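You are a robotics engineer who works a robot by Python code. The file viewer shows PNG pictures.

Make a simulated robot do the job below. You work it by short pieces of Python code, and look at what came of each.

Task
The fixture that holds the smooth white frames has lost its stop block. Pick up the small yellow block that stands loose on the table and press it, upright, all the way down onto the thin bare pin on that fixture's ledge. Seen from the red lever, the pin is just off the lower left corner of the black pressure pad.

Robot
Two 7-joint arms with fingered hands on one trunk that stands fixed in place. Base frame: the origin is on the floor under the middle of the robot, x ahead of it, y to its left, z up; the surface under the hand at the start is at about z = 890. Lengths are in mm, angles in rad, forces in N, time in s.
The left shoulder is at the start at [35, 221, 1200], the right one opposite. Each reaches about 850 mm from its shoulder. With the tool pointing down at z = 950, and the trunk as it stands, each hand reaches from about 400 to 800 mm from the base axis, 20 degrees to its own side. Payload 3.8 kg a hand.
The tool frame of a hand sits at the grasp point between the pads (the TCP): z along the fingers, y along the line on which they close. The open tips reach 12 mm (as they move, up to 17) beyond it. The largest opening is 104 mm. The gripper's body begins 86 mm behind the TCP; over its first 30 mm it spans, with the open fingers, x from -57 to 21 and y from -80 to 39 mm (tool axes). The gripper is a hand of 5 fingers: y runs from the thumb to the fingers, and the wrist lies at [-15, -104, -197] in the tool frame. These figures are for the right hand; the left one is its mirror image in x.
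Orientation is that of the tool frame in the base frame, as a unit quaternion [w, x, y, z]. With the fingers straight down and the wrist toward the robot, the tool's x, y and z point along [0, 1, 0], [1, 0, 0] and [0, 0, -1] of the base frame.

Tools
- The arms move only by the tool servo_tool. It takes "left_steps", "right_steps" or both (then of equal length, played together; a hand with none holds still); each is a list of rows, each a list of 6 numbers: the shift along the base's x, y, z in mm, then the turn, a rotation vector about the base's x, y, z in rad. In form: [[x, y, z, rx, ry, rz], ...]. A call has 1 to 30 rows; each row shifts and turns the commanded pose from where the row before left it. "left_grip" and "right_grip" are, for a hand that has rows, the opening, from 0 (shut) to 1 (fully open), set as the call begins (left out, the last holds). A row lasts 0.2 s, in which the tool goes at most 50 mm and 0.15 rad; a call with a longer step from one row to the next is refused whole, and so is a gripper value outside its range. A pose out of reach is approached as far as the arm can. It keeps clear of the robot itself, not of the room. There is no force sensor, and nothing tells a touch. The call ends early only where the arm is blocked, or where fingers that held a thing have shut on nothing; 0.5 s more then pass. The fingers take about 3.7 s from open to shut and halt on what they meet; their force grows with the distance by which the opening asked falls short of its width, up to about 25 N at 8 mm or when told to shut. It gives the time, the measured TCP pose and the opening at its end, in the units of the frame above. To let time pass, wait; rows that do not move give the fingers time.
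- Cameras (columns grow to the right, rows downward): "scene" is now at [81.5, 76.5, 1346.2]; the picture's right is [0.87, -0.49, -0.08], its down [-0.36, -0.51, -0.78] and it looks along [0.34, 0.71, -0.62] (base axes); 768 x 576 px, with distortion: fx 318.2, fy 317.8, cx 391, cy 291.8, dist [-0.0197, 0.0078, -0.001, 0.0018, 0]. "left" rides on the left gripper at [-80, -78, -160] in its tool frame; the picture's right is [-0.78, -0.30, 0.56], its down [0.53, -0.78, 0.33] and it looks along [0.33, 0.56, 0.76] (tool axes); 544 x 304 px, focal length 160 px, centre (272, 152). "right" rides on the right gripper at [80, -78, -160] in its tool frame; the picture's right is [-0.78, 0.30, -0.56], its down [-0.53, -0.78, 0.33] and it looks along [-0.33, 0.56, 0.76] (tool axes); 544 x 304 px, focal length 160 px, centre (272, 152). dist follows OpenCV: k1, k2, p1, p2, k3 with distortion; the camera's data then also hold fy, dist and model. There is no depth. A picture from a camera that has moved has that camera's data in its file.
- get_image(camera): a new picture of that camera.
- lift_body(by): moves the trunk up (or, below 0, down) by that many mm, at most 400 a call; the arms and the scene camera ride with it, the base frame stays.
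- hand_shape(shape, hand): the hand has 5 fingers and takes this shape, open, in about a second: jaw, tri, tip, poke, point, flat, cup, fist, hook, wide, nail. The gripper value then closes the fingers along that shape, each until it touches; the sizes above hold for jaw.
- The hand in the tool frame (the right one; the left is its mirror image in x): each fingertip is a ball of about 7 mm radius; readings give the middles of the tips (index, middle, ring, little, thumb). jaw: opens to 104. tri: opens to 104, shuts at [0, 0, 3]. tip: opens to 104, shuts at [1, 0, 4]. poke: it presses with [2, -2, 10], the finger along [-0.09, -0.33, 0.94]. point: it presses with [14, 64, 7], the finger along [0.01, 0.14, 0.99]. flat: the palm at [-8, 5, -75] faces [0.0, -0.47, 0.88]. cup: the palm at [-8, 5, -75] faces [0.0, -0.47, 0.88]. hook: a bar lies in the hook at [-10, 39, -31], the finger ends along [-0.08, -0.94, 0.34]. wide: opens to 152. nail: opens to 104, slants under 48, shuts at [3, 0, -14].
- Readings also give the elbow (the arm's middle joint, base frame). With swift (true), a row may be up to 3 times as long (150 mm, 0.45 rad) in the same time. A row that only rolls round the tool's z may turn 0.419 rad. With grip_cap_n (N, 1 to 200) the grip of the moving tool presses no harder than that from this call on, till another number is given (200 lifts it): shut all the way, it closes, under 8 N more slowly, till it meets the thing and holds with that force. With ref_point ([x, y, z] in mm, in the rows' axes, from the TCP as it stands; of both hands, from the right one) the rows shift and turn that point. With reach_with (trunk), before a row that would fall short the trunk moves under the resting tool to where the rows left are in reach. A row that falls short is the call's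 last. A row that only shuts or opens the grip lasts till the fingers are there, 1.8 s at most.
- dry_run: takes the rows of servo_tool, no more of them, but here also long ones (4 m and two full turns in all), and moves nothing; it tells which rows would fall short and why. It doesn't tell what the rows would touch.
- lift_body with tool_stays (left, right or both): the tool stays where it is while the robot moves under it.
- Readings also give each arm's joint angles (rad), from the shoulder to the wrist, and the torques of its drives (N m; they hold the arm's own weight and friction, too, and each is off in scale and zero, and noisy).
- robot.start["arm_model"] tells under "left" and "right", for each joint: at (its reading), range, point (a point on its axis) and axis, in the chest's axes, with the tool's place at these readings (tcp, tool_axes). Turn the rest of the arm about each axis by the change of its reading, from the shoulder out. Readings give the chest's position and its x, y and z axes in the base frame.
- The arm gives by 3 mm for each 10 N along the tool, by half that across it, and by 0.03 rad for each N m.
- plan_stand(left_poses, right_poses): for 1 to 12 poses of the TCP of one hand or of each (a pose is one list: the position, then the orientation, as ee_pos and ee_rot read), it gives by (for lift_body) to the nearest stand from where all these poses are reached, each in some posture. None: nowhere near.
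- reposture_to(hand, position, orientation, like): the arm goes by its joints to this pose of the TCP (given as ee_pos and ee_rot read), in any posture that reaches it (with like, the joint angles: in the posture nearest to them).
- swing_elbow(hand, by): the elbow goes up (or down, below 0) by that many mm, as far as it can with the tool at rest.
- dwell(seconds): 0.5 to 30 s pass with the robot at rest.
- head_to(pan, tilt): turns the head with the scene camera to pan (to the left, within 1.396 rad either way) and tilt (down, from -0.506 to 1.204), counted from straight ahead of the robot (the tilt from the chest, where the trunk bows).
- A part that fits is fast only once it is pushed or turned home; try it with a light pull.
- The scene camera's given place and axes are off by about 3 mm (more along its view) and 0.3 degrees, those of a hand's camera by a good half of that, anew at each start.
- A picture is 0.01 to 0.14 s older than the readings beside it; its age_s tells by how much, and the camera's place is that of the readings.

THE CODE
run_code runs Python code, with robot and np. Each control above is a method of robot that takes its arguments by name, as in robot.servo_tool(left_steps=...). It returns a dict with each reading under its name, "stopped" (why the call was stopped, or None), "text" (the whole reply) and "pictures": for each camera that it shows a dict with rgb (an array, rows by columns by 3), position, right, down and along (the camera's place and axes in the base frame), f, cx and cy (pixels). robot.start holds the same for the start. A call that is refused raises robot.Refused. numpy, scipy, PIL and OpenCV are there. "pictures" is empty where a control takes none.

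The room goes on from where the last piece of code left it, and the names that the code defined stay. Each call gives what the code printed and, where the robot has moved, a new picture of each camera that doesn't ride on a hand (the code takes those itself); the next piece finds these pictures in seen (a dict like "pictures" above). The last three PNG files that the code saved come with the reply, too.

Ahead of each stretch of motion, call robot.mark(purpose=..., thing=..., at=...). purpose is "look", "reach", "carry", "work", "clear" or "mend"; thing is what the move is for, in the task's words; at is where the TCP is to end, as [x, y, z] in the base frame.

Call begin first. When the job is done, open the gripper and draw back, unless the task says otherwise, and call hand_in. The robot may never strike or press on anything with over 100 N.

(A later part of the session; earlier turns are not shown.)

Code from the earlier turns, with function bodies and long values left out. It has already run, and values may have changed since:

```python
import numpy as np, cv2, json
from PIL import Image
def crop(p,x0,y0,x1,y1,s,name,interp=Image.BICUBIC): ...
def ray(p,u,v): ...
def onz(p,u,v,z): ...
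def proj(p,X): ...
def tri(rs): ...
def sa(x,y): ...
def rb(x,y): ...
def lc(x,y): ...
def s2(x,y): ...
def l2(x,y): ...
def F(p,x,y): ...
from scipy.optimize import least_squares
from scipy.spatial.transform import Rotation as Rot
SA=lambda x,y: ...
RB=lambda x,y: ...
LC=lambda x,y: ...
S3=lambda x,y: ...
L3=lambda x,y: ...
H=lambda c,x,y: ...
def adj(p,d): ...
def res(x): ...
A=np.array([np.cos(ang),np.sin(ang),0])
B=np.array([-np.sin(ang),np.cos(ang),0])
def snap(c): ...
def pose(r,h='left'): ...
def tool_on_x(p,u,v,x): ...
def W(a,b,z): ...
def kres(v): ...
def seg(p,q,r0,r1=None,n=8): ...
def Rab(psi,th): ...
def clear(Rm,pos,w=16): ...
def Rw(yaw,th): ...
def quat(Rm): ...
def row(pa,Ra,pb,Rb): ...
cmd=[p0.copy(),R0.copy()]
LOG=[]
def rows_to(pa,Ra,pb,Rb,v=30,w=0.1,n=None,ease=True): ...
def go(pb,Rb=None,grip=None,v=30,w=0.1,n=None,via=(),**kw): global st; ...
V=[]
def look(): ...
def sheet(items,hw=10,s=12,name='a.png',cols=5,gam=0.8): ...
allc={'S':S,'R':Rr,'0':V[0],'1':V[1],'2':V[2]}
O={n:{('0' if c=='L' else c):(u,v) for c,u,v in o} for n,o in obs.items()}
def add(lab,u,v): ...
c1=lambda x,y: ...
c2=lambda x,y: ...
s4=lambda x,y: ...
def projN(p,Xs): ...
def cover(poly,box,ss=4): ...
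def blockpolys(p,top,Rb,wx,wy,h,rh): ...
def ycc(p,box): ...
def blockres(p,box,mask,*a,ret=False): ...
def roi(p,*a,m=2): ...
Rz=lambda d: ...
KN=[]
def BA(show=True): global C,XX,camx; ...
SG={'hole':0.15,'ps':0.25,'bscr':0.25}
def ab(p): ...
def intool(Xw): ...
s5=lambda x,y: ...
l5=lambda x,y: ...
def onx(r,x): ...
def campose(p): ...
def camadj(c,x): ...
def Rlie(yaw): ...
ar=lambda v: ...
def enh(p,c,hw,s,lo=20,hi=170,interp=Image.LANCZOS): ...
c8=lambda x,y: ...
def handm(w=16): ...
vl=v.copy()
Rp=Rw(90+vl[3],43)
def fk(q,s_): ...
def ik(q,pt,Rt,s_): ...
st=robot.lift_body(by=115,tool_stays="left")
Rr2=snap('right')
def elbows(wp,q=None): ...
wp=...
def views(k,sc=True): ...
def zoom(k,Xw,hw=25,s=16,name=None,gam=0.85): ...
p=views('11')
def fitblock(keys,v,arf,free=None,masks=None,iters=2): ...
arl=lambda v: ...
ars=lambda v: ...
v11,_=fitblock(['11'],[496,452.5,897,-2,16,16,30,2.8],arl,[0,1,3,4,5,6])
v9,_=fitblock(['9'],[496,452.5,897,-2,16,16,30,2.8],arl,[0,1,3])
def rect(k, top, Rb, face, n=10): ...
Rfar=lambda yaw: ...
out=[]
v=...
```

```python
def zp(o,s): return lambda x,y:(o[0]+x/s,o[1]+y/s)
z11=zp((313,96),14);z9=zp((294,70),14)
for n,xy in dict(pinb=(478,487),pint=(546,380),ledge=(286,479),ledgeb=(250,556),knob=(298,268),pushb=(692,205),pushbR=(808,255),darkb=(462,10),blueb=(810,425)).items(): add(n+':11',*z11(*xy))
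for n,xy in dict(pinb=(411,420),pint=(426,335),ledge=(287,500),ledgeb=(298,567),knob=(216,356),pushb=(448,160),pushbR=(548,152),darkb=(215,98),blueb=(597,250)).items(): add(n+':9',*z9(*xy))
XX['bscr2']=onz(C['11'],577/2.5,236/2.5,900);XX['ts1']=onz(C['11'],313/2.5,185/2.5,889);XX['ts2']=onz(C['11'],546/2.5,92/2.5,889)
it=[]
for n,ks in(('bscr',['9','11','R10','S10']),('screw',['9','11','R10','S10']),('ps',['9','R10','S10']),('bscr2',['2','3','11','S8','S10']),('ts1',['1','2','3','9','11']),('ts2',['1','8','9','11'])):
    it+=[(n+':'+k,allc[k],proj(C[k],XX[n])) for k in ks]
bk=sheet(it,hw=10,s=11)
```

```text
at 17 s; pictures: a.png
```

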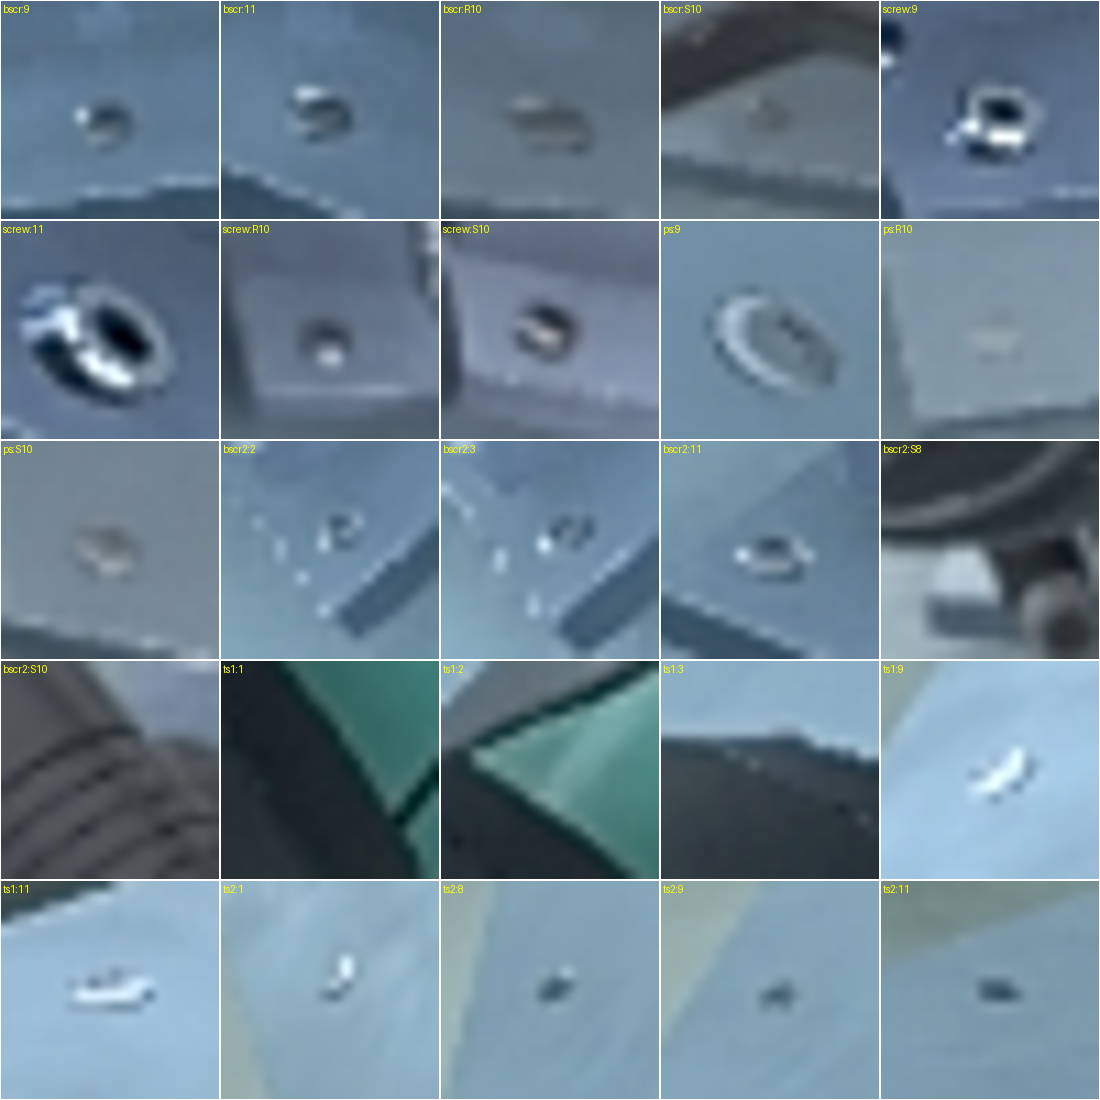

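```python
for xy in [(105,123),(323,113),(548,127),(768,116),(996,124),(98,345),(326,343),(546,333),(777,342),(994,337),(107,552),(340,532),(568,532),(773,558),(1000,768),(112,988),(338,979),(556,985),(777,995),(998,990)]: add(*bk(*xy))
zb=zp((263,162),16)
for n,xy in dict(lA=(205,325),lB=(510,262),lC=(585,430),lD=(238,490)).items(): add(n+':11',*zb(*xy))
u,v=proj(C['9'],vl[:3]).astype(int);zb=zp((u-25,v-25),16)
for n,xy in dict(lA=(268,443),lB=(438,268),lC=(556,349),lD=(378,518)).items(): add(n+':9',*zb(*xy))
zb=zp((450,255),16)
for n,xy in dict(lA=(553,625),lB=(725,540),lC=(820,605),lD=(640,695)).items(): add(n+':S8',*zb(*xy))
for n,xy in dict(lA=(240,550),lB=(370,498),lC=(445,540),lD=(322,598)).items(): add(n+':R8',xy[0]/7,xy[1]/7)
O['pinb'].pop('3')
def projN(p,Xs):
    d=np.asarray(Xs,float).reshape(-1,3)-p['position'];z=d@p['along'];x=d@p['right']/z;y=d@p['down']/z
    if 'dist' in p:
        k1,k2,p1,p2,_=p['dist'];r2=x*x+y*y;k=1+k1*r2+k2*r2*r2
        x,y=x*k+2*p1*x*y+p2*(r2+2*x*x),y*k+p1*(r2+2*y*y)+2*p2*x*y
    return np.c_[p['cx']+p['f']*x,p['cy']+p.get('fy',p['f'])*y]
def proj(p,X): return projN(p,X)[0]
def BA(show=()):
    global C,XX,camx,DV
    names=[n for n in O if len(O[n])>1];ks=[k for k in allc if any(k in O[n] for n in names) or any(k==c for c,*_ in KN)]
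    X0=np.array([XX[n] if n in XX else tri([ray(allc[c],*uv) for c,uv in O[n].items()])[0] for n in names])
    per={k:[i for i,n in enumerate(names) if k in O[n]] for k in ks}
    uvs={k:np.array([O[names[i]][k] for i in per[k]]).reshape(-1,2) for k in ks};sg={k:np.array([SG.get(names[i],0.4) for i in per[k]])[:,None] for k in ks}
    m=18+6*len(ks);ib,it_=names.index('pinb'),names.index('pint')
    def cams(x): return {k:adj(camadj(k,x),x[18+6*i:24+6*i]) for i,k in enumerate(ks)}
    def res(x):
        cc=cams(x);Xs=x[m:].reshape(-1,3)
        r=[((projN(cc[k],Xs[per[k]])-uvs[k])/sg[k]).ravel() for k in ks]
        r+=[(proj(cc[c],Xk)-uv)/s_ for c,Xk,uv,s_ in KN]
        r.append(x[:18]/np.repeat([2.5,.004,1.4,.003,1.4,.003],3))
        r.append(x[18:m]/np.tile(np.repeat([0.5,0.001],3),len(ks)))
        r.append((Xs[ib]-Xs[it_])[:2]/0.1)
        return np.concatenate(r)
    s=least_squares(res,np.r_[camx,np.zeros(m-18),X0.ravel()],x_scale='jac',loss='soft_l1',f_scale=2)
    camx=s.x[:18];C={c:camadj(c,camx) for c in allc};C.update(cams(s.x));XX.update(zip(names,s.x[m:].reshape(-1,3)))
    DV={k:s.x[18+6*i:24+6*i] for i,k in enumerate(ks)}
    sd=np.sqrt(np.diag(np.linalg.inv(s.jac.T@s.jac)))
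    print(round(s.cost,1),len(s.fun)-len(s.x));print(camx.reshape(3,6)*[1,1,1,57,57,57])
    for i,n in enumerate(names):
        if n in show: print(n,XX[n],ab(XX[n]),'sd',sd[m+3*i:m+3+3*i],{c:round(float(np.linalg.norm(proj(C[c],XX[n])-uv)),1) for c,uv in O[n].items()})
BA(['hole','pinb','pint','ledge','knob','pushb','lA','lB','lC','lD','ts1'])
cs4=np.array([onz(C['11'],*O[n]['11'],905) for n in('lA','lB','lC','lD')]);print(cs4,cs4.mean(0))
d=cs4[1]+cs4[2]-cs4[0]-cs4[3];e=cs4[0]+cs4[1]-cs4[2]-cs4[3];print(np.degrees(np.arctan2(d[1],d[0])),np.linalg.norm(d)/2,np.degrees(np.arctan2(e[1],e[0])),np.linalg.norm(e)/2)
```

```text
65.9 231
[[-0.92  2.44 -0.98 -0.04  0.2   0.33]
 [ 0.03 -1.27 -1.42  0.02 -0.16 -0.  ]
 [-0.62  0.8  -1.1   0.04  0.01 -0.09]]
pinb [637.04 514.91 915.69] [ -0.2   -4.16 915.69] sd [1.53 1.13 1.47] {'S': 0.3, 'R': 0.3, '1': 0.4, '2': 0.5, '8': 0.8, '11': 0.0, '9': 0.5}
pint [637.04 514.91 933.05] [ -0.2   -4.16 933.05] sd [1.53 1.13 1.41] {'S': 0.3, 'R': 0.8, '1': 0.5, '2': 0.2, '8': 0.6, '11': 0.4, '9': 0.2}
ledge [614.79 523.29 913.07] [-22.03 -13.59 913.07] sd [1.44 1.11 1.39] {'S': 0.1, 'R': 0.5, '1': 0.3, '2': 0.1, '3': 0.0, '8': 0.7, '11': 0.4, '9': 0.1}
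hole [261.8  458.24 921.33] [-230.76 -305.58  921.33] sd [0.53 0.7  1.23] {'S': 0.1, '0': 0.0, '2': 0.1, '3': 0.1, '4': 0.0}
knob [610.81 535.5  937.95] [-33.38  -7.57 937.95] sd [2.16 1.57 1.85] {'1': 0.3, '2': 0.2, 'S': 0.1, '8': 0.3, '11': 0.2, '9': 0.2}
pushb [652.65 523.09 951.46] [  5.34  12.57 951.46] sd [2.6  1.61 1.87] {'1': 0.3, '2': 0.5, 'S': 0.2, '8': 0.1, '11': 0.2, '9': 0.3}
ts1 [254.59 801.61 891.17] [-474.48  -63.6   891.17] sd [2.23 6.46 3.73] {'9': 0.1, '11': 0.1}
lA [479.45 458.64 905.63] [ -74.47 -154.11  905.63] sd [1.18 1.28 2.38] {'11': 0.8, '9': 0.4, 'S8': 0.3, 'R8': 0.4}
lB [507.81 456.21 907.48] [ -52.39 -136.15  907.48] sd [1.36 1.31 2.4 ] {'11': 0.2, '9': 0.3, 'S8': 0.5, 'R8': 0.1}
lC [507.71 439.96 907.  ] [ -41.17 -147.91  907.  ] sd [1.29 1.12 2.27] {'11': 0.1, '9': 0.2, 'S8': 0.2, 'R8': 0.2}
lD [479.59 444.08 902.66] [ -64.26 -164.49  902.66] sd [1.11 1.12 2.26] {'11': 0.8, '9': 0.1, 'S8': 0.6, 'R8': 0.2}
[[480.6  458.55 905.  ]
 [508.83 457.   905.  ]
 [508.44 440.61 905.  ]
 [478.08 443.85 905.  ]] [493.99 450.   905.  ]
-4.6709259715929345 29.394583185209306 84.6455949756791 15.61142147494415
at 17 s; pictures: none, as the robot has not moved
```

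```python
pin=XX['pinb'].copy()
yawb=-4.2;cb=np.array([493.8,449.8,898.5]);Rp=Rw(90+yawb,43)
g=cb+Rz(yawb)[:,0]*4.8+[0,0,1.6]
go(g-Rp@[0.2,0,4]-[0.4,-0.4,0],Rp,grip=0.34,v=14)
p=views('12');zoom('12',cb,32,14,'b.png');zoom('R12',cb,32,14,'c.png')
```

```text
stopped None t 18.0 pos [496.1 447.5 905. ] err [ 0.49 -2.54  1.84] roterr deg [0.3  0.02 0.01] w 35.0
 tips [-0.6, 25.0, 3.9] [0.4, -26.3, 3.7] q [-0.068, 0.22, 0.209, 1.709, -0.379, -0.909, 1.772] tau [6.56, 6.22, 2.94, 6.55, -0.62, 0.71, -0.02] elbow [22.5, 289.4, 1033.7] chest [-26.5, 0.7, 1320.3]
cam-derived pos [495.73 448.74 902.89] err [ 0.12 -1.3  -0.27] pinch [498.11 448.57 900.33]
12 origin 242 150 scale 14
R12 origin 42 80 scale 14
at 18 s; pictures: scene, b.png, c.png
```

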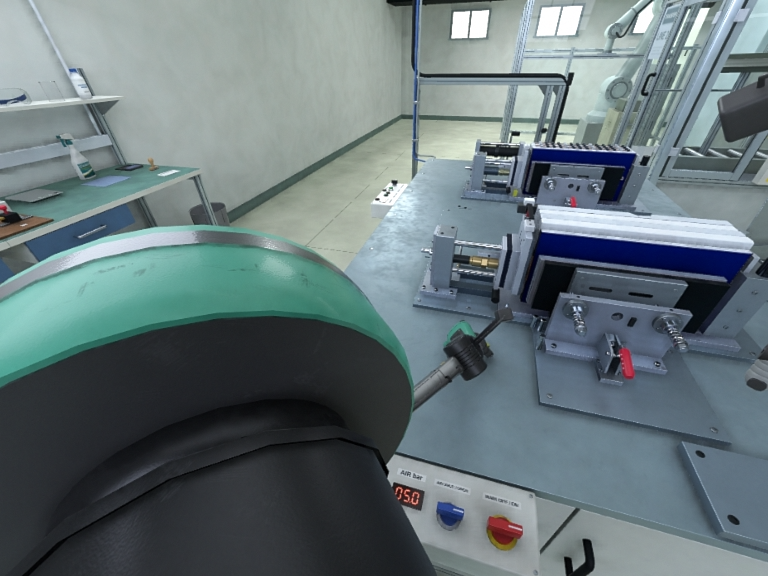

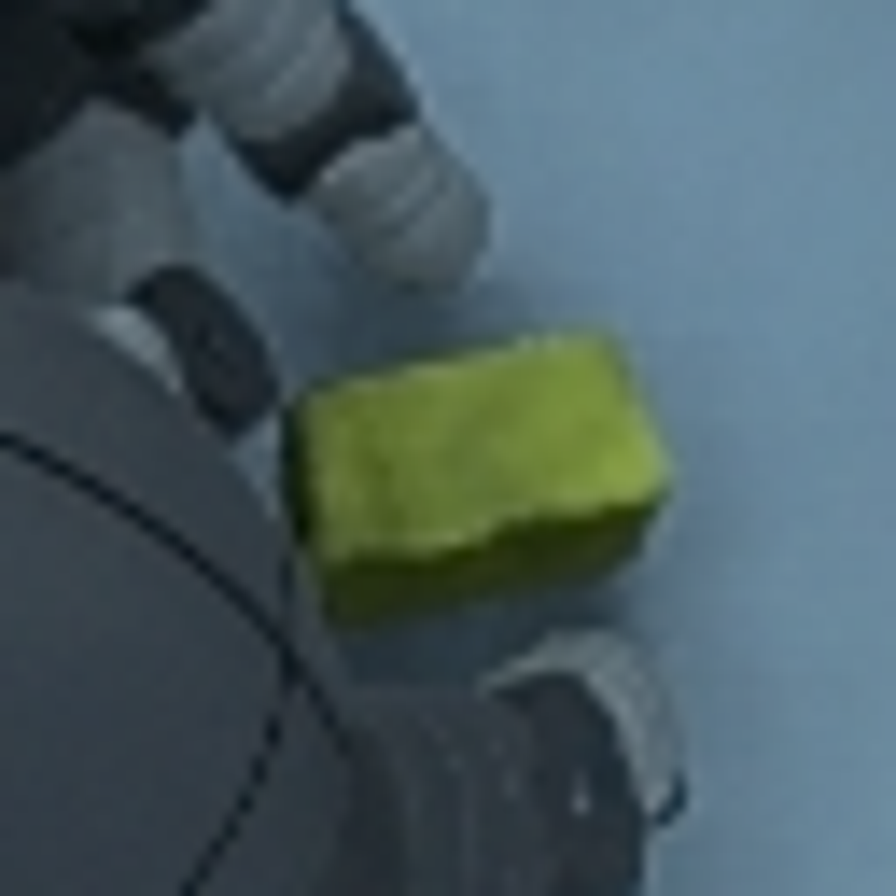

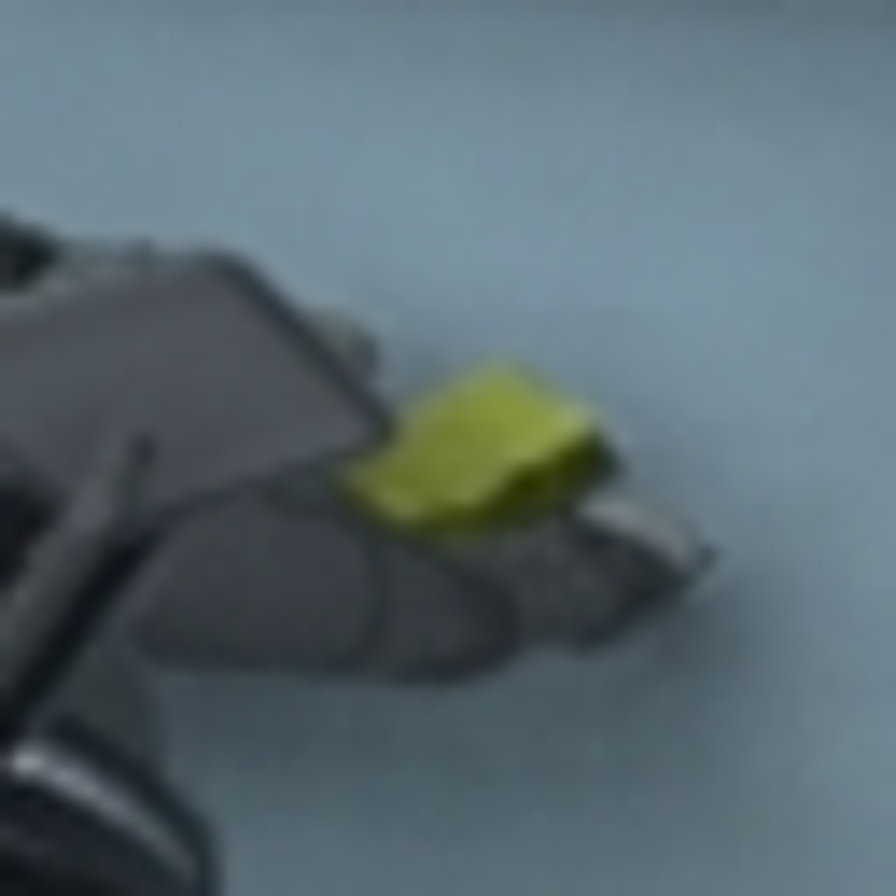

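```python
zb=zp((242,150),14)
for n,xy in dict(lA=(298,398),lB=(612,328),lC=(675,490),lD=(322,565)).items(): add(n+':12',*zb(*xy))
for z in(905,906.5):
    cs4=np.array([onz(C['12'],*O[n]['12'],z) for n in('lA','lB','lC','lD')]);print(cs4.mean(0))
d=cs4[1]+cs4[2]-cs4[0]-cs4[3];e=cs4[0]+cs4[1]-cs4[2]-cs4[3];print(np.degrees(np.arctan2(d[1],d[0])),np.linalg.norm(d)/2,np.degrees(np.arctan2(e[1],e[0])),np.linalg.norm(e)/2)
print(st['left_fingertips'])
zoom('12',XX['pinb'],35,14,'b.png',0.7)
it=[(n+':12',allc['12'],proj(C['12'],XX[n])) for n in('bscr','bscr2','ts1','ts2','screw')];bk=sheet(it,hw=10,s=11)
```

```text
[494.86 447.08 905.  ]
[494.35 446.42 906.5 ]
-4.820128124728713 29.752862432755176 81.41423703921693 15.538112565553941
[[-0.6, 25.0, 3.9], [8.9, -3.8, -47.1], [25.9, -6.3, -54.0], [35.9, -8.0, -61.5], [0.4, -26.3, 3.7]]
12 origin 306 84 scale 14
at 18 s; pictures: b.png, a.png
```

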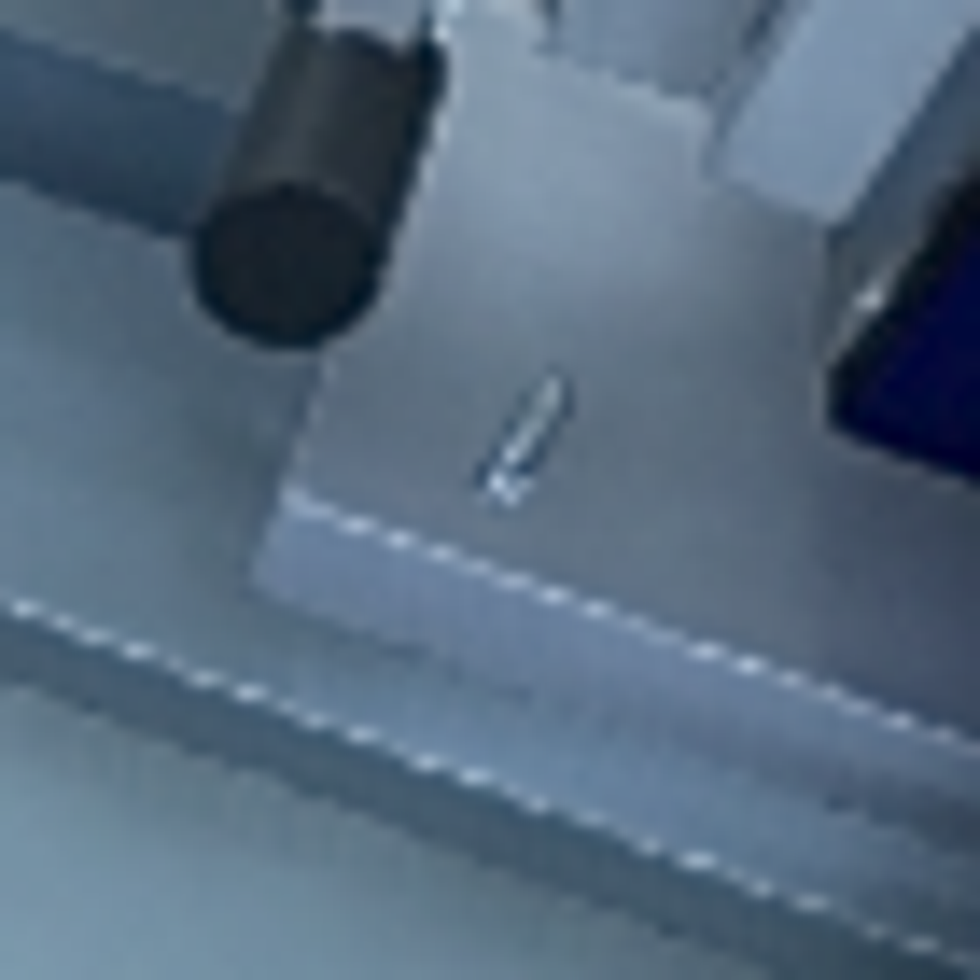

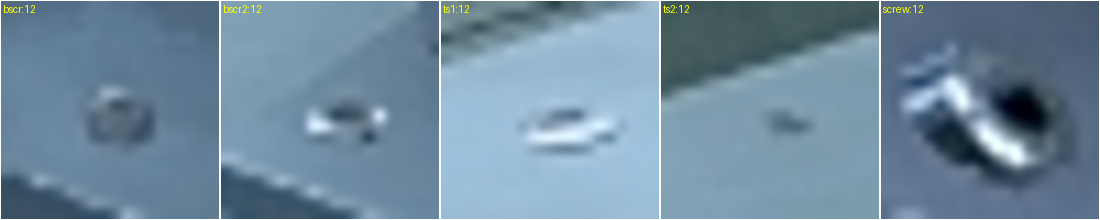

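```python
for xy in [(120,117),(347,122),(570,128),(788,123),(987,115)]: add(*bk(*xy))
z12=zp((306,84),14)
for n,xy in dict(pinb=(502,492),pint=(557,380),ledge=(280,497),ledgeb=(247,585),knob=(285,268),pushb=(712,172),pushbR=(832,227),blueb=(838,430)).items(): add(n+':12',*z12(*xy))
import inspect
PN=0.8
def BA(show=()):
    global C,XX,camx,DV
    names=[n for n in O if len(O[n])>1];ks=[k for k in allc if any(k in O[n] for n in names) or any(k==c for c,*_ in KN)]
    X0=np.array([XX[n] if n in XX else tri([ray(allc[c],*uv) for c,uv in O[n].items()])[0] for n in names])
    per={k:[i for i,n in enumerate(names) if k in O[n]] for k in ks}
    uvs={k:np.array([O[names[i]][k] for i in per[k]]).reshape(-1,2) for k in ks};sg={k:np.array([SG.get(names[i],0.4) for i in per[k]])[:,None] for k in ks}
    m=18+6*len(ks);ib,it_=names.index('pinb'),names.index('pint')
    def cams(x): return {k:adj(camadj(k,x),x[18+6*i:24+6*i]) for i,k in enumerate(ks)}
    def res(x):
        cc=cams(x);Xs=x[m:].reshape(-1,3)
        r=[((projN(cc[k],Xs[per[k]])-uvs[k])/sg[k]).ravel() for k in ks]
        r+=[(proj(cc[c],Xk)-uv)/s_ for c,Xk,uv,s_ in KN]
        r+=[(proj(camadj('T',x),Xk)-uv)/s_ for Xk,uv,s_ in KT]
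        r.append(x[:18]/np.repeat([2.5,.004,1.4,.003,1.4,.003],3))
        r.append(x[18:m]/np.tile(np.repeat([PN,0.001],3),len(ks)))
        r.append((Xs[ib]-Xs[it_])[:2]/0.1)
        return np.concatenate(r)
    s=least_squares(res,np.r_[camx,np.zeros(m-18),X0.ravel()],x_scale='jac',loss='soft_l1',f_scale=2)
    camx=s.x[:18];C={c:camadj(c,camx) for c in allc};C.update(cams(s.x));XX.update(zip(names,s.x[m:].reshape(-1,3)))
    DV={k:s.x[18+6*i:24+6*i] for i,k in enumerate(ks)}
    sd=np.sqrt(np.diag(np.linalg.inv(s.jac.T@s.jac)))
    print(round(s.cost,1),len(s.fun)-len(s.x));print(camx.reshape(3,6)*[1,1,1,57,57,57])
    for i,n in enumerate(names):
        if n in show: print(n,XX[n],ab(XX[n]),'sd',sd[m+3*i:m+3+3*i],{c:round(float(np.linalg.norm(proj(C[c],XX[n])-uv)),1) for c,uv in O[n].items()})
cis=np.array([pose(p['st'])[1].T@(p['position']-pose(p['st'])[0]) for p in V]);print(cis.mean(0),cis.std(0))
cin=np.clip(cis.mean(0),[-80.4,-78.4,-160.4],[-79.6,-77.6,-159.6])
Rin=Rot.from_matrix([pose(p['st'])[1].T@np.c_[p['right'],p['down'],p['along']] for p in V]).mean().as_matrix()
allc['T']=dict(position=cin,right=Rin[:,0],down=Rin[:,1],along=Rin[:,2],f=160.2,cx=272.,cy=152.)
KN=[k for k in KN if k[0]!='3']
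KT=[([0.2,30.3,4.1],(250+284/14,150+174/14),0.5),([0,25,4],(242+422/14,150+228/14),0.5)]
SG['screw']=0.6
BA(['hole','pinb','pint','ledge','lA','lB','lC','lD'])
def toolpose(k):
    Mw=np.c_[C[k]['right'],C[k]['down'],C[k]['along']];Mt=np.c_[C['T']['right'],C['T']['down'],C['T']['along']]
    Rm=Rot.from_matrix(Mw@Mt.T).as_matrix();return C[k]['position']-Rm@C['T']['position'],Rm
print({k:DV[k][:3] for k in('9','11','12')})
cb=np.mean([XX[n] for n in('lA','lB','lC','lD')],0)-[0,0,8];pp,Rm=toolpose('12')
print('block',cb,'pinch',pp+Rm@[0,-0.5,3.8],'tcp err',pp-cmd[0])
```

```text
[ -79.39  -77.95 -160.48] [0.86 0.86 1.02]
88.0 267
[[-0.62  2.52 -1.29 -0.04  0.19  0.3 ]
 [ 0.42 -1.31 -1.41  0.02 -0.17 -0.02]
 [-0.64 -0.3  -0.95 -0.   -0.   -0.03]]
pinb [637.35 514.82 916.34] [  0.28   0.15 916.34] sd [1.59 1.18 1.54] {'S': 0.2, 'R': 0.4, '1': 0.5, '2': 0.6, '8': 0.8, '11': 0.3, '9': 0.4, '12': 0.9}
pint [637.34 514.84 933.31] [  0.27   0.16 933.31] sd [1.59 1.18 1.46] {'S': 0.2, 'R': 0.8, '1': 0.5, '2': 0.2, '8': 0.6, '11': 0.2, '9': 0.2, '12': 0.4}
ledge [614.87 523.24 913.48] [-21.74  -9.4  913.48] sd [1.48 1.17 1.47] {'S': 0.2, 'R': 0.5, '1': 0.3, '2': 0.1, '3': 0.1, '8': 0.7, '11': 0.2, '9': 0.1, '12': 0.6}
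hole [262.5  458.56 921.4 ] [-230.28 -300.71  921.4 ] sd [0.58 0.79 1.35] {'S': 0.0, '0': 0.0, '2': 0.1, '3': 0.0, '4': 0.0}
lA [481.6  459.65 902.68] [ -73.43 -147.72  902.68] sd [1.12 1.3  2.46] {'11': 0.4, '9': 0.4, 'S8': 0.2, 'R8': 0.7, '12': 0.8}
lB [509.89 456.85 905.09] [ -51.13 -130.09  905.09] sd [1.4  1.35 2.52] {'11': 0.3, '9': 0.4, 'S8': 0.6, 'R8': 0.2, '12': 1.2}
lC [509.4  440.35 904.91] [ -40.02 -142.3   904.91] sd [1.3  1.15 2.39] {'11': 0.4, '9': 0.3, 'S8': 0.3, 'R8': 0.2, '12': 0.7}
lD [480.28 444.27 901.13] [ -63.69 -159.71  901.13] sd [1.1  1.14 2.36] {'11': 0.9, '9': 0.5, 'S8': 0.8, 'R8': 0.6, '12': 0.9}
{'9': array([0.04, 0.26, 0.33]), '11': array([ 0.7 , -0.88, -1.07]), '12': array([-0.35,  0.44,  0.6 ])}
block [495.29 450.28 895.45] pinch [497.55 448.56 901.18] tcp err [-0.61 -0.79  0.81]
at 18 s; pictures: none, as the robot has not moved
```

```python
ims=[np.array(crop(allc[k],55,90,100,130,11,None)) for k in('R10','R11','R12')]
ims2=[np.array(crop(allc[k],65,35,110,75,11,None)) for k in('R10','R11','R12')]
Image.fromarray(np.vstack([np.hstack(ims),np.hstack(ims2)])).save('a.png')
for k in('9','11','12','S8','R8'):
    print(k,[np.array([onz(C[k],*O[n][k],z) for n in('lA','lB','lC','lD')]).mean(0)[:2] for z in(903,906.5)])
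```

```text
9 [array([495.73, 450.84]), array([493.86, 449.66])]
11 [array([495.56, 450.96]), array([494.2 , 449.55])]
12 [array([495.59, 449.69]), array([494.42, 448.17])]
S8 [array([495.95, 450.76]), array([492.66, 447.81])]
R8 [array([495.57, 450.68]), array([494.28, 448.15])]
at 18 s; pictures: a.png
```

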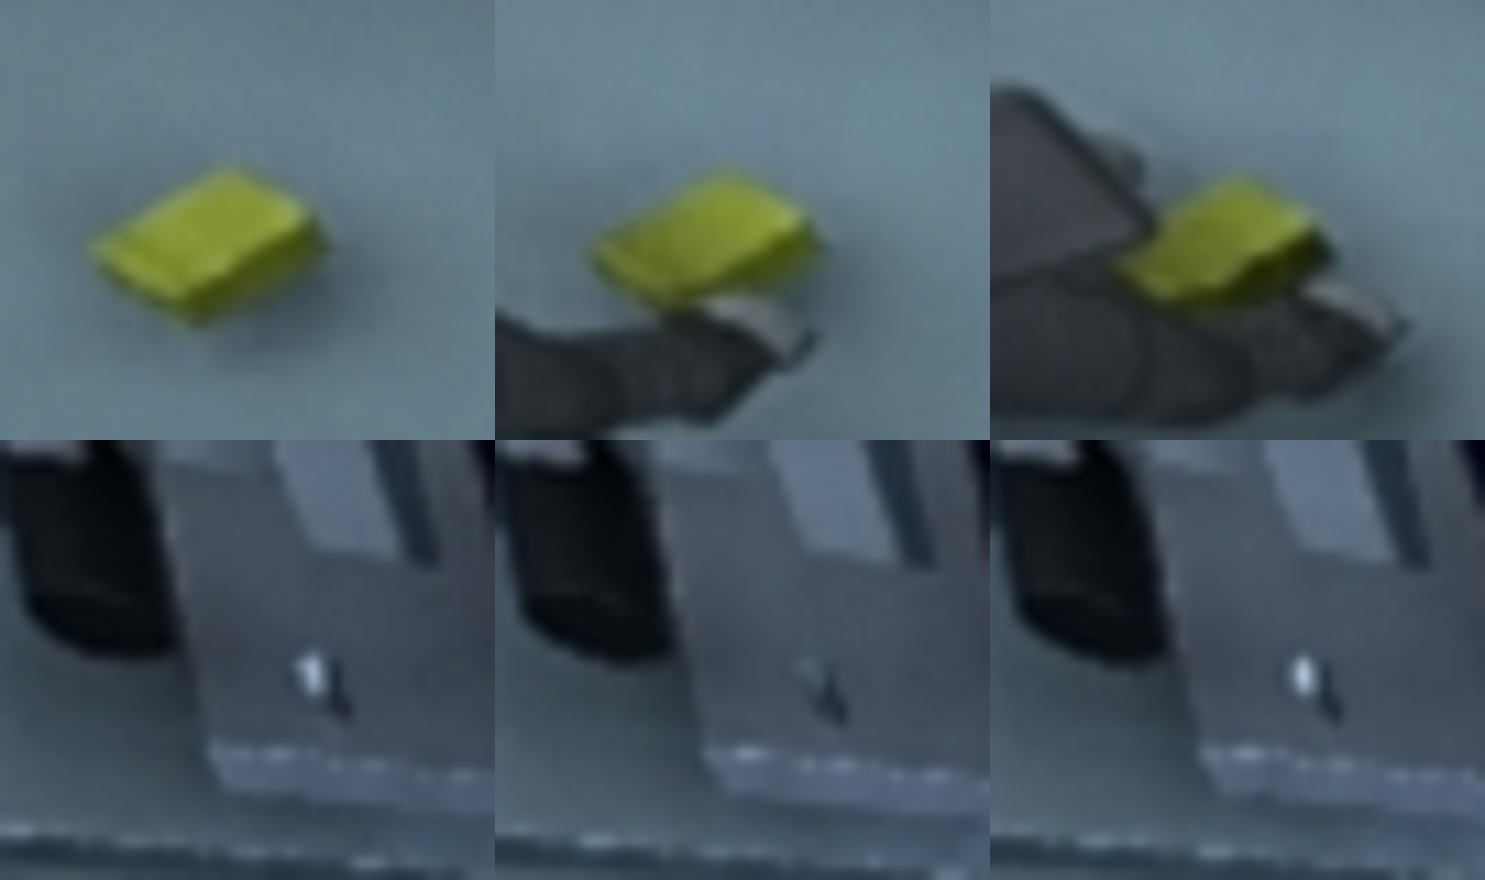

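```python
go(cmd[0]+[1.5,0,-3.2],n=1)
st=robot.servo_tool(left_steps=[[0]*6]*3,left_grip=0.0,grip_cap_n=8);LOG.append(st);print(st['stopped'],st['time_s'],st['left_grip_width'],st['left_fingertips'],st['left_joint torques'])
p=views('13');crop(p,242,150,306,214,14,'b.png');crop(allc['R13'],42,80,106,144,14,'c.png')
```

```text
stopped None t 18.7 pos [498.5 447.6 902.1] err [ 1.39 -2.44  2.14] roterr deg [ 0.33 -0.13 -0.1 ] w 36.1
 tips [-0.6, 25.0, 3.9] [0.4, -26.3, 3.7] q [-0.058, 0.218, 0.208, 1.691, -0.384, -0.901, 1.775] tau [5.2, 5.68, 2.46, 6.15, -0.48, 0.67, 0.06] elbow [25.0, 289.3, 1033.9] chest [-26.6, 0.6, 1320.3]
None 20.6 14.4 [[0.4, 13.4, 4.7], [8.7, -3.3, -53.1], [24.4, -6.8, -61.3], [35.7, -6.9, -67.2], [-0.9, -14.2, 3.2]] [5.48, 5.58, 2.44, 6.58, -0.5, 0.48, 0.04]
cam-derived pos [498.93 448.52 901.76] err [ 1.82 -1.51  1.8 ] pinch [501.31 448.36 899.2 ]
at 21 s; pictures: scene, b.png, c.png
```

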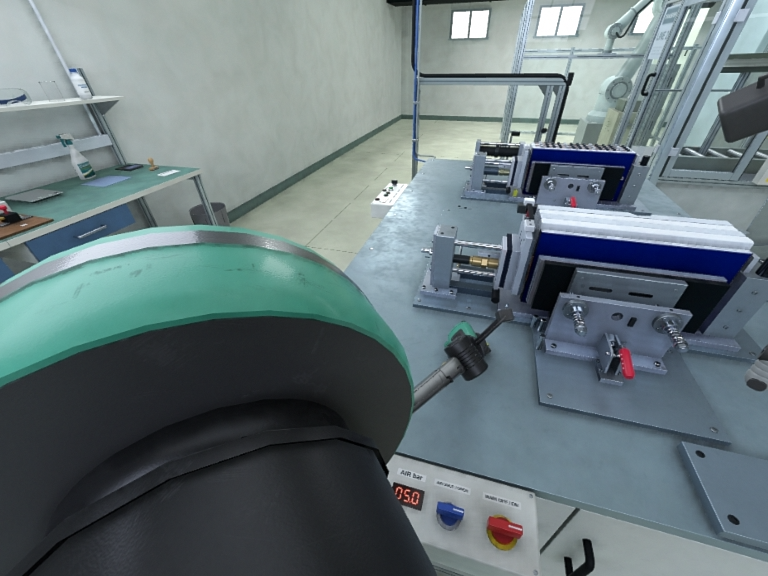

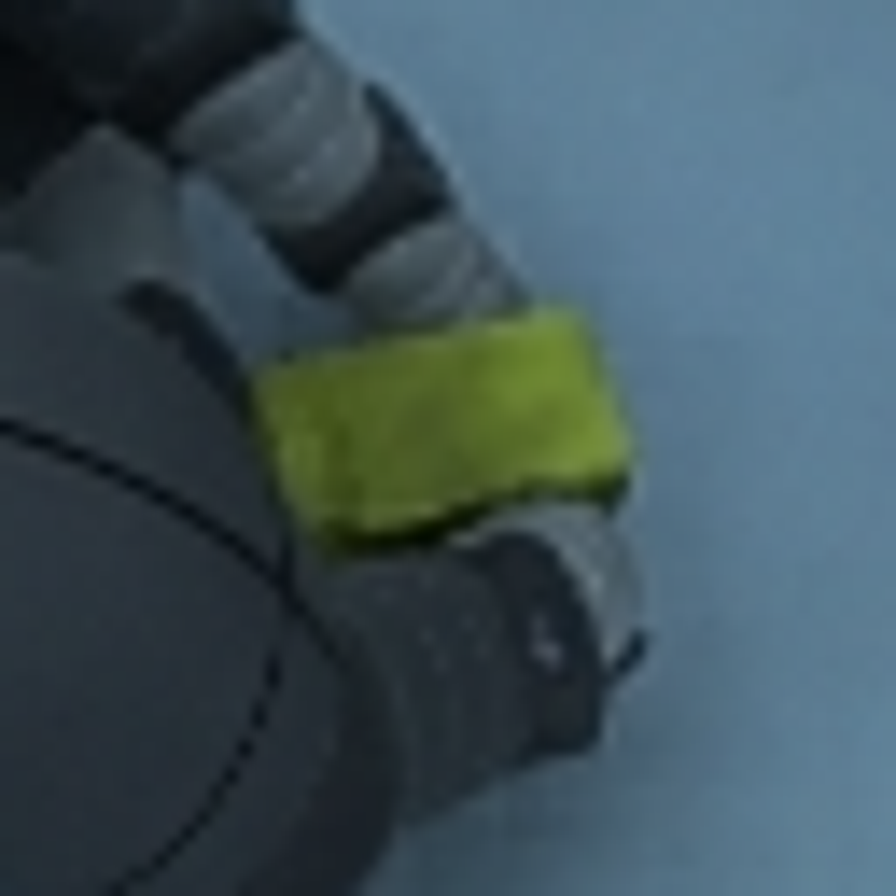

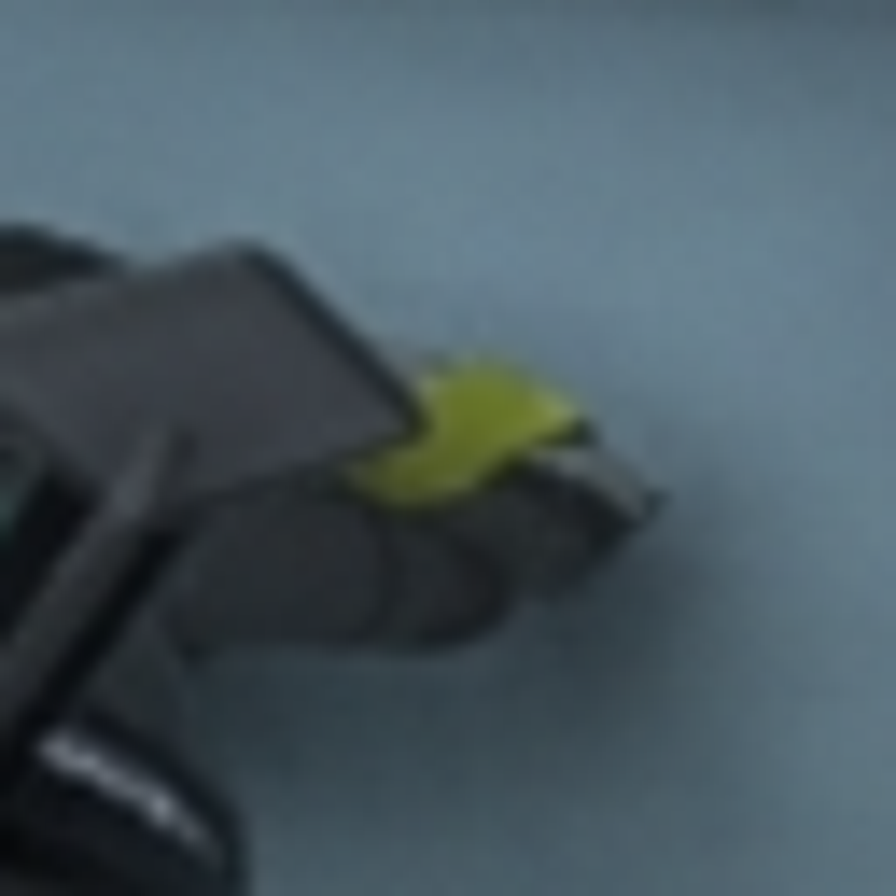

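```python
MAB=np.array([A,B,[0,0,1]])
def clearW(pos,Rm,w=17,skip=('table','ledge','base')):
    c=clear(MAB@Rm,ab(pos+Rm@[0,0,4]),w);[c.pop(k) for k in skip];n=min(c,key=c.get);return round(c[n],1),n
def pathclear(a_,b_,w=17):
    d=np.array(row(*a_,*b_));return min(clearW(a_[0]+f*d[:3],Rot.from_rotvec(f*d[3:]).as_matrix()@a_[1],w) for f in np.linspace(0,1,15))
robot.mark(purpose="mend",thing="small yellow block",at=[440,485,915])
go(cmd[0]+[-3,2,24],v=8)
p=views('14')
Image.fromarray(np.hstack([np.array(crop(allc[k],250,155,300,205,13,None)) for k in('13','14')])).save('b.png')
YP=40;Rpl=Rw(YP,-47)
wp=[tuple(cmd),(np.array([440,485,930.]),Rpl),(np.array([440,485,914.]),Rpl),(np.array([440,485,916.]),Rw(YP,18)),(np.array([560,460,980.]),Rw(85,18)),(np.array([637,515,965.]),Rw(88,18)),(np.array([637,515,940.]),Rw(85,18))]
print(robot.dry_run(left_steps=[row(*wp[i],*wp[i+1]) for i in range(len(wp)-1)])['text']);elbows(wp)
print([pathclear(wp[i],wp[i+1]) for i in range(len(wp)-1)])
```

```text
stopped None t 21.9 pos [495.5 451.6 924.9] err [ 1.39 -0.44  0.94] roterr deg [0.3  0.02 0.01] w 13.4
 tips [0.4, 13.4, 4.7] [-0.9, -14.2, 3.2] q [-0.066, 0.229, 0.223, 1.763, -0.344, -0.958, 1.733] tau [6.61, 6.32, 2.98, 6.95, -0.56, 0.73, 0.07] elbow [19.5, 294.4, 1032.4] chest [-26.4, 0.7, 1320.3]
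cam-derived pos [494.42 452.24 924.42] err [0.31 0.2  0.46] pinch [496.8  452.07 921.85]
every row is in reach
left fingertips at the last pose, as now bent (base frame): [[640.0, 528.0, 937.0], [612.0, 513.0, 989.0], [595.0, 511.0, 991.0], [582.0, 511.0, 993.0], [638.0, 500.0, 938.0]]
0 [ 0.36  0.6  -0.39  1.44 -0.33 -1.69  0.58] elbow [-273. -457. 1096.] min z 1041 wrist [   1. -276. 1075.]
1 [ 0.36  0.58 -0.4   1.39 -0.34 -1.66  0.61] elbow [-270. -460. 1093.] min z 1093 wrist [   1. -276. 1059.]
2 [-0.19  0.59  0.35  1.72  0.54 -0.99  0.62] elbow [-378. -535. 1082.] min z 1082 wrist [-207. -254. 1099.]
3 [ 0.46  0.34  0.06  1.42 -0.29 -1.47  1.41] elbow [-208. -473. 1085.] min z 1065 wrist [ -10. -222. 1163.]
4 [ 0.88  0.35 -0.01  0.7  -0.35 -1.17  1.49] elbow [-150. -413. 1166.] min z 1090 wrist [  14. -128. 1148.]
5 [ 0.87  0.35 -0.01  0.64 -0.33 -1.08  1.47] elbow [-152. -414. 1163.] min z 1163 wrist [   7. -129. 1123.]
[(np.float64(49.6), 'spring'), (np.float64(64.6), 'spring'), (np.float64(67.4), 'spring'), (np.float64(66.1), 'bolts'), (np.float64(3.7), 'mid'), (np.float64(2.5), 'mid')]
at 22 s; pictures: scene, b.png
```

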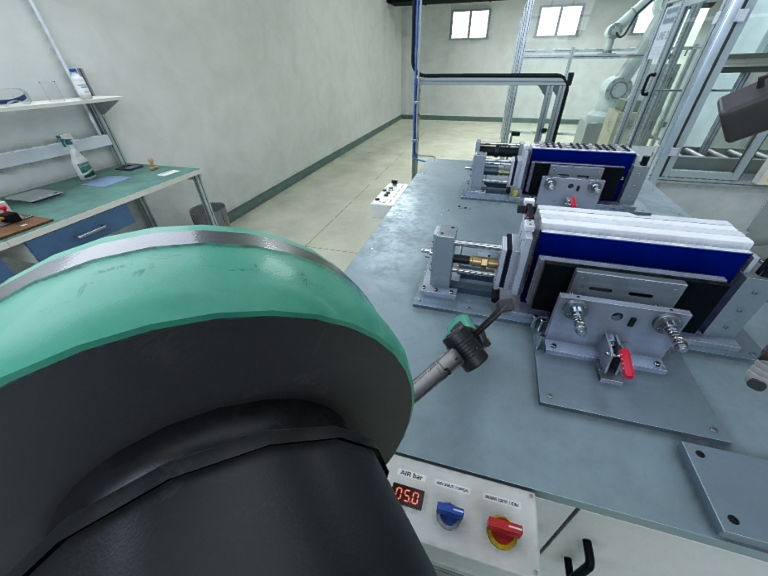

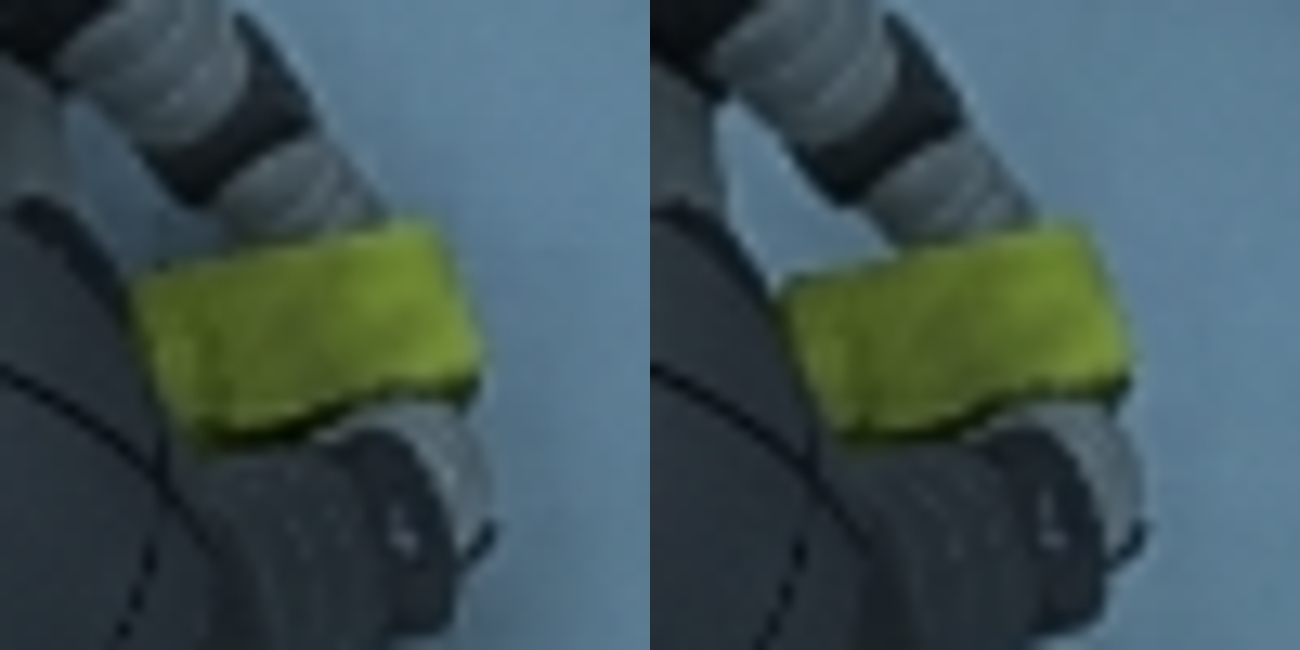

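```python
go([440,485,926],Rpl,w=0.12)
p=views('15')
Image.fromarray(np.hstack([np.array(crop(allc[k],245,150,305,210,11,None)) for k in('14','15')])).save('b.png')
pp,Rm=campose(p);c_=pp+Rm@[0,0,4]-[0,0,6]
zoom('S15',c_,25,16,'a.png');zoom('R15',c_,30,14,'c.png')
```

```text
stopped None t 25.6 pos [440.7 483.1 926.4] err [ 0.7 -1.9  0.4] roterr deg [-0.06 -0.06  0.11] w 12.9
 tips [0.4, 13.4, 4.7] [-0.9, -14.2, 3.2] q [0.356, 0.585, -0.384, 1.433, -0.337, -1.688, 0.579] tau [9.82, 6.62, 5.38, 5.02, -0.93, 0.04, 0.2] elbow [122.9, 372.8, 1090.4] chest [-26.3, 0.7, 1320.5]
cam-derived pos [439.62 484.15 924.9 ] err [-0.38 -0.85 -1.1 ] pinch [437.96 486.11 922.51]
S15 origin 429 316 scale 16
R15 origin -7 84 scale 14
at 26 s; pictures: scene, b.png, a.png, c.png
```

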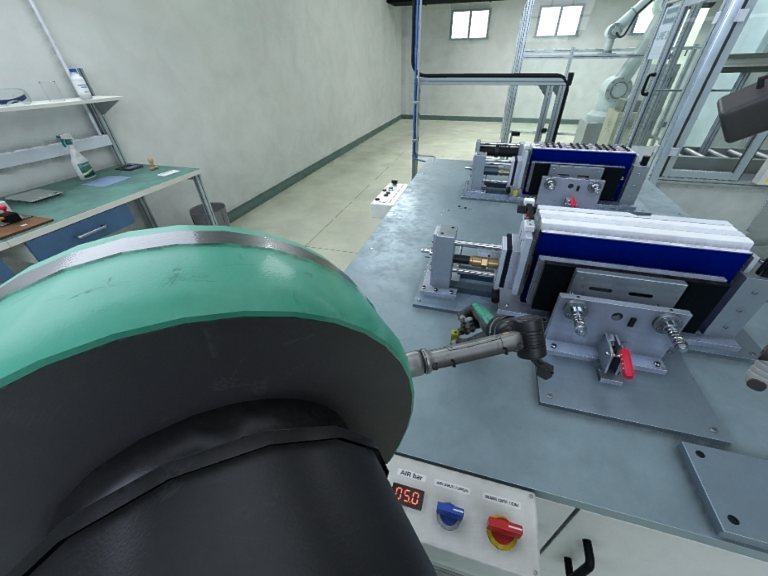

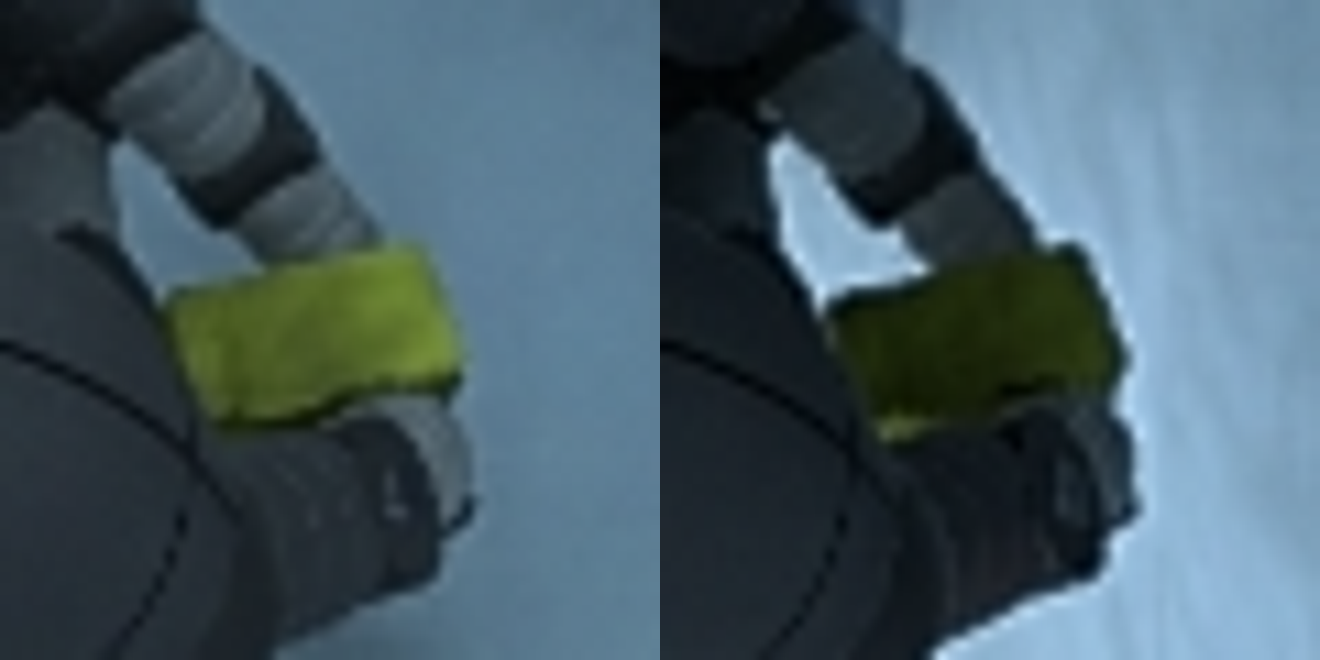

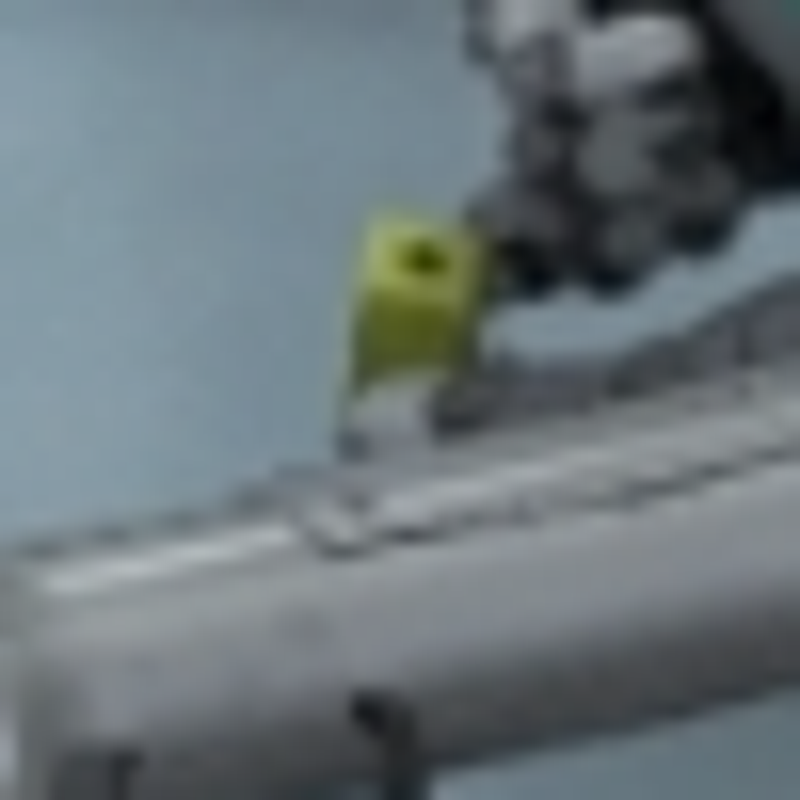

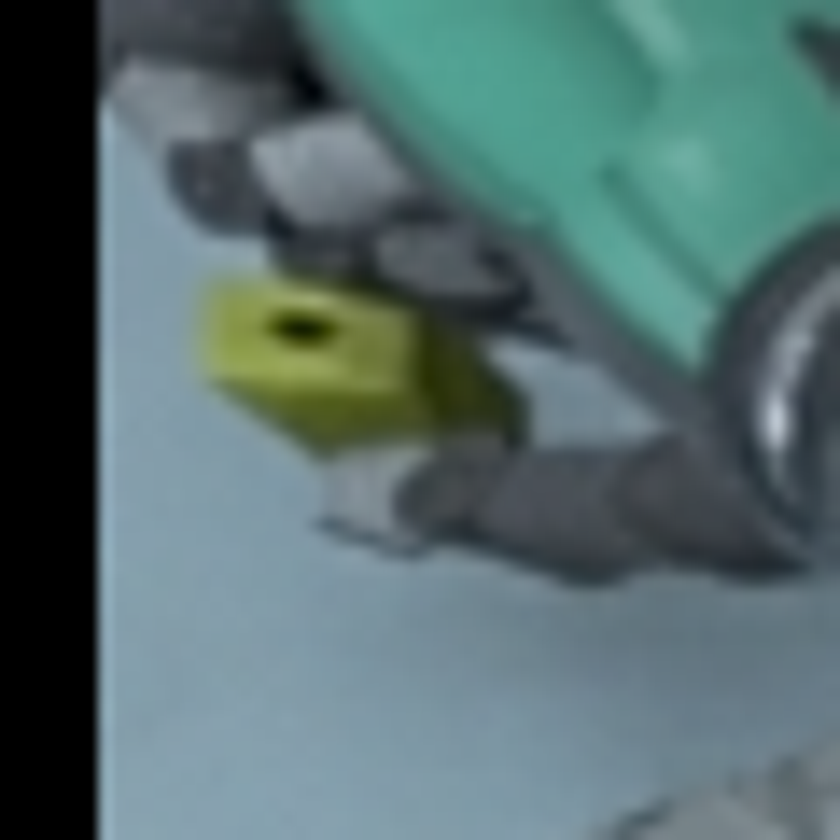

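```python
T=C['T'];Rt=Rw(0,43);up=Rt.T@[0,0,1];far=Rt.T@(-Rw(0,0)[:,0]);pc_=np.array([-0.2,-0.4,4])
for h in(6,8):
    for xy in[(425,245),(466,368),(165,292),(215,420)]:
        o,d=ray(T,245+xy[0]/11,150+xy[1]/11);P_=o+d*((pc_+up*h-o)@up)/(d@up);print(h,round((P_-pc_)@far,1),round(P_[1],1))
hs=tri([ray(C['S15'],429+425/16,316+258/16),ray(C['R15'],-7+302/14,84+328/14)]);print(hs)
crop(allc['15'],0,0,544,304,2.5,'a.png')
```

```text
6 9.4 8.6
6 8.6 -6.9
6 -20.6 9.6
6 -19.3 -6.1
8 8.7 7.6
8 7.8 -7.7
8 -21.0 8.6
8 -19.8 -6.9
(array([436.6 , 483.49, 946.28]), [np.float64(0.752650931913988), np.float64(0.7526509319140766)])
at 26 s; pictures: a.png
```

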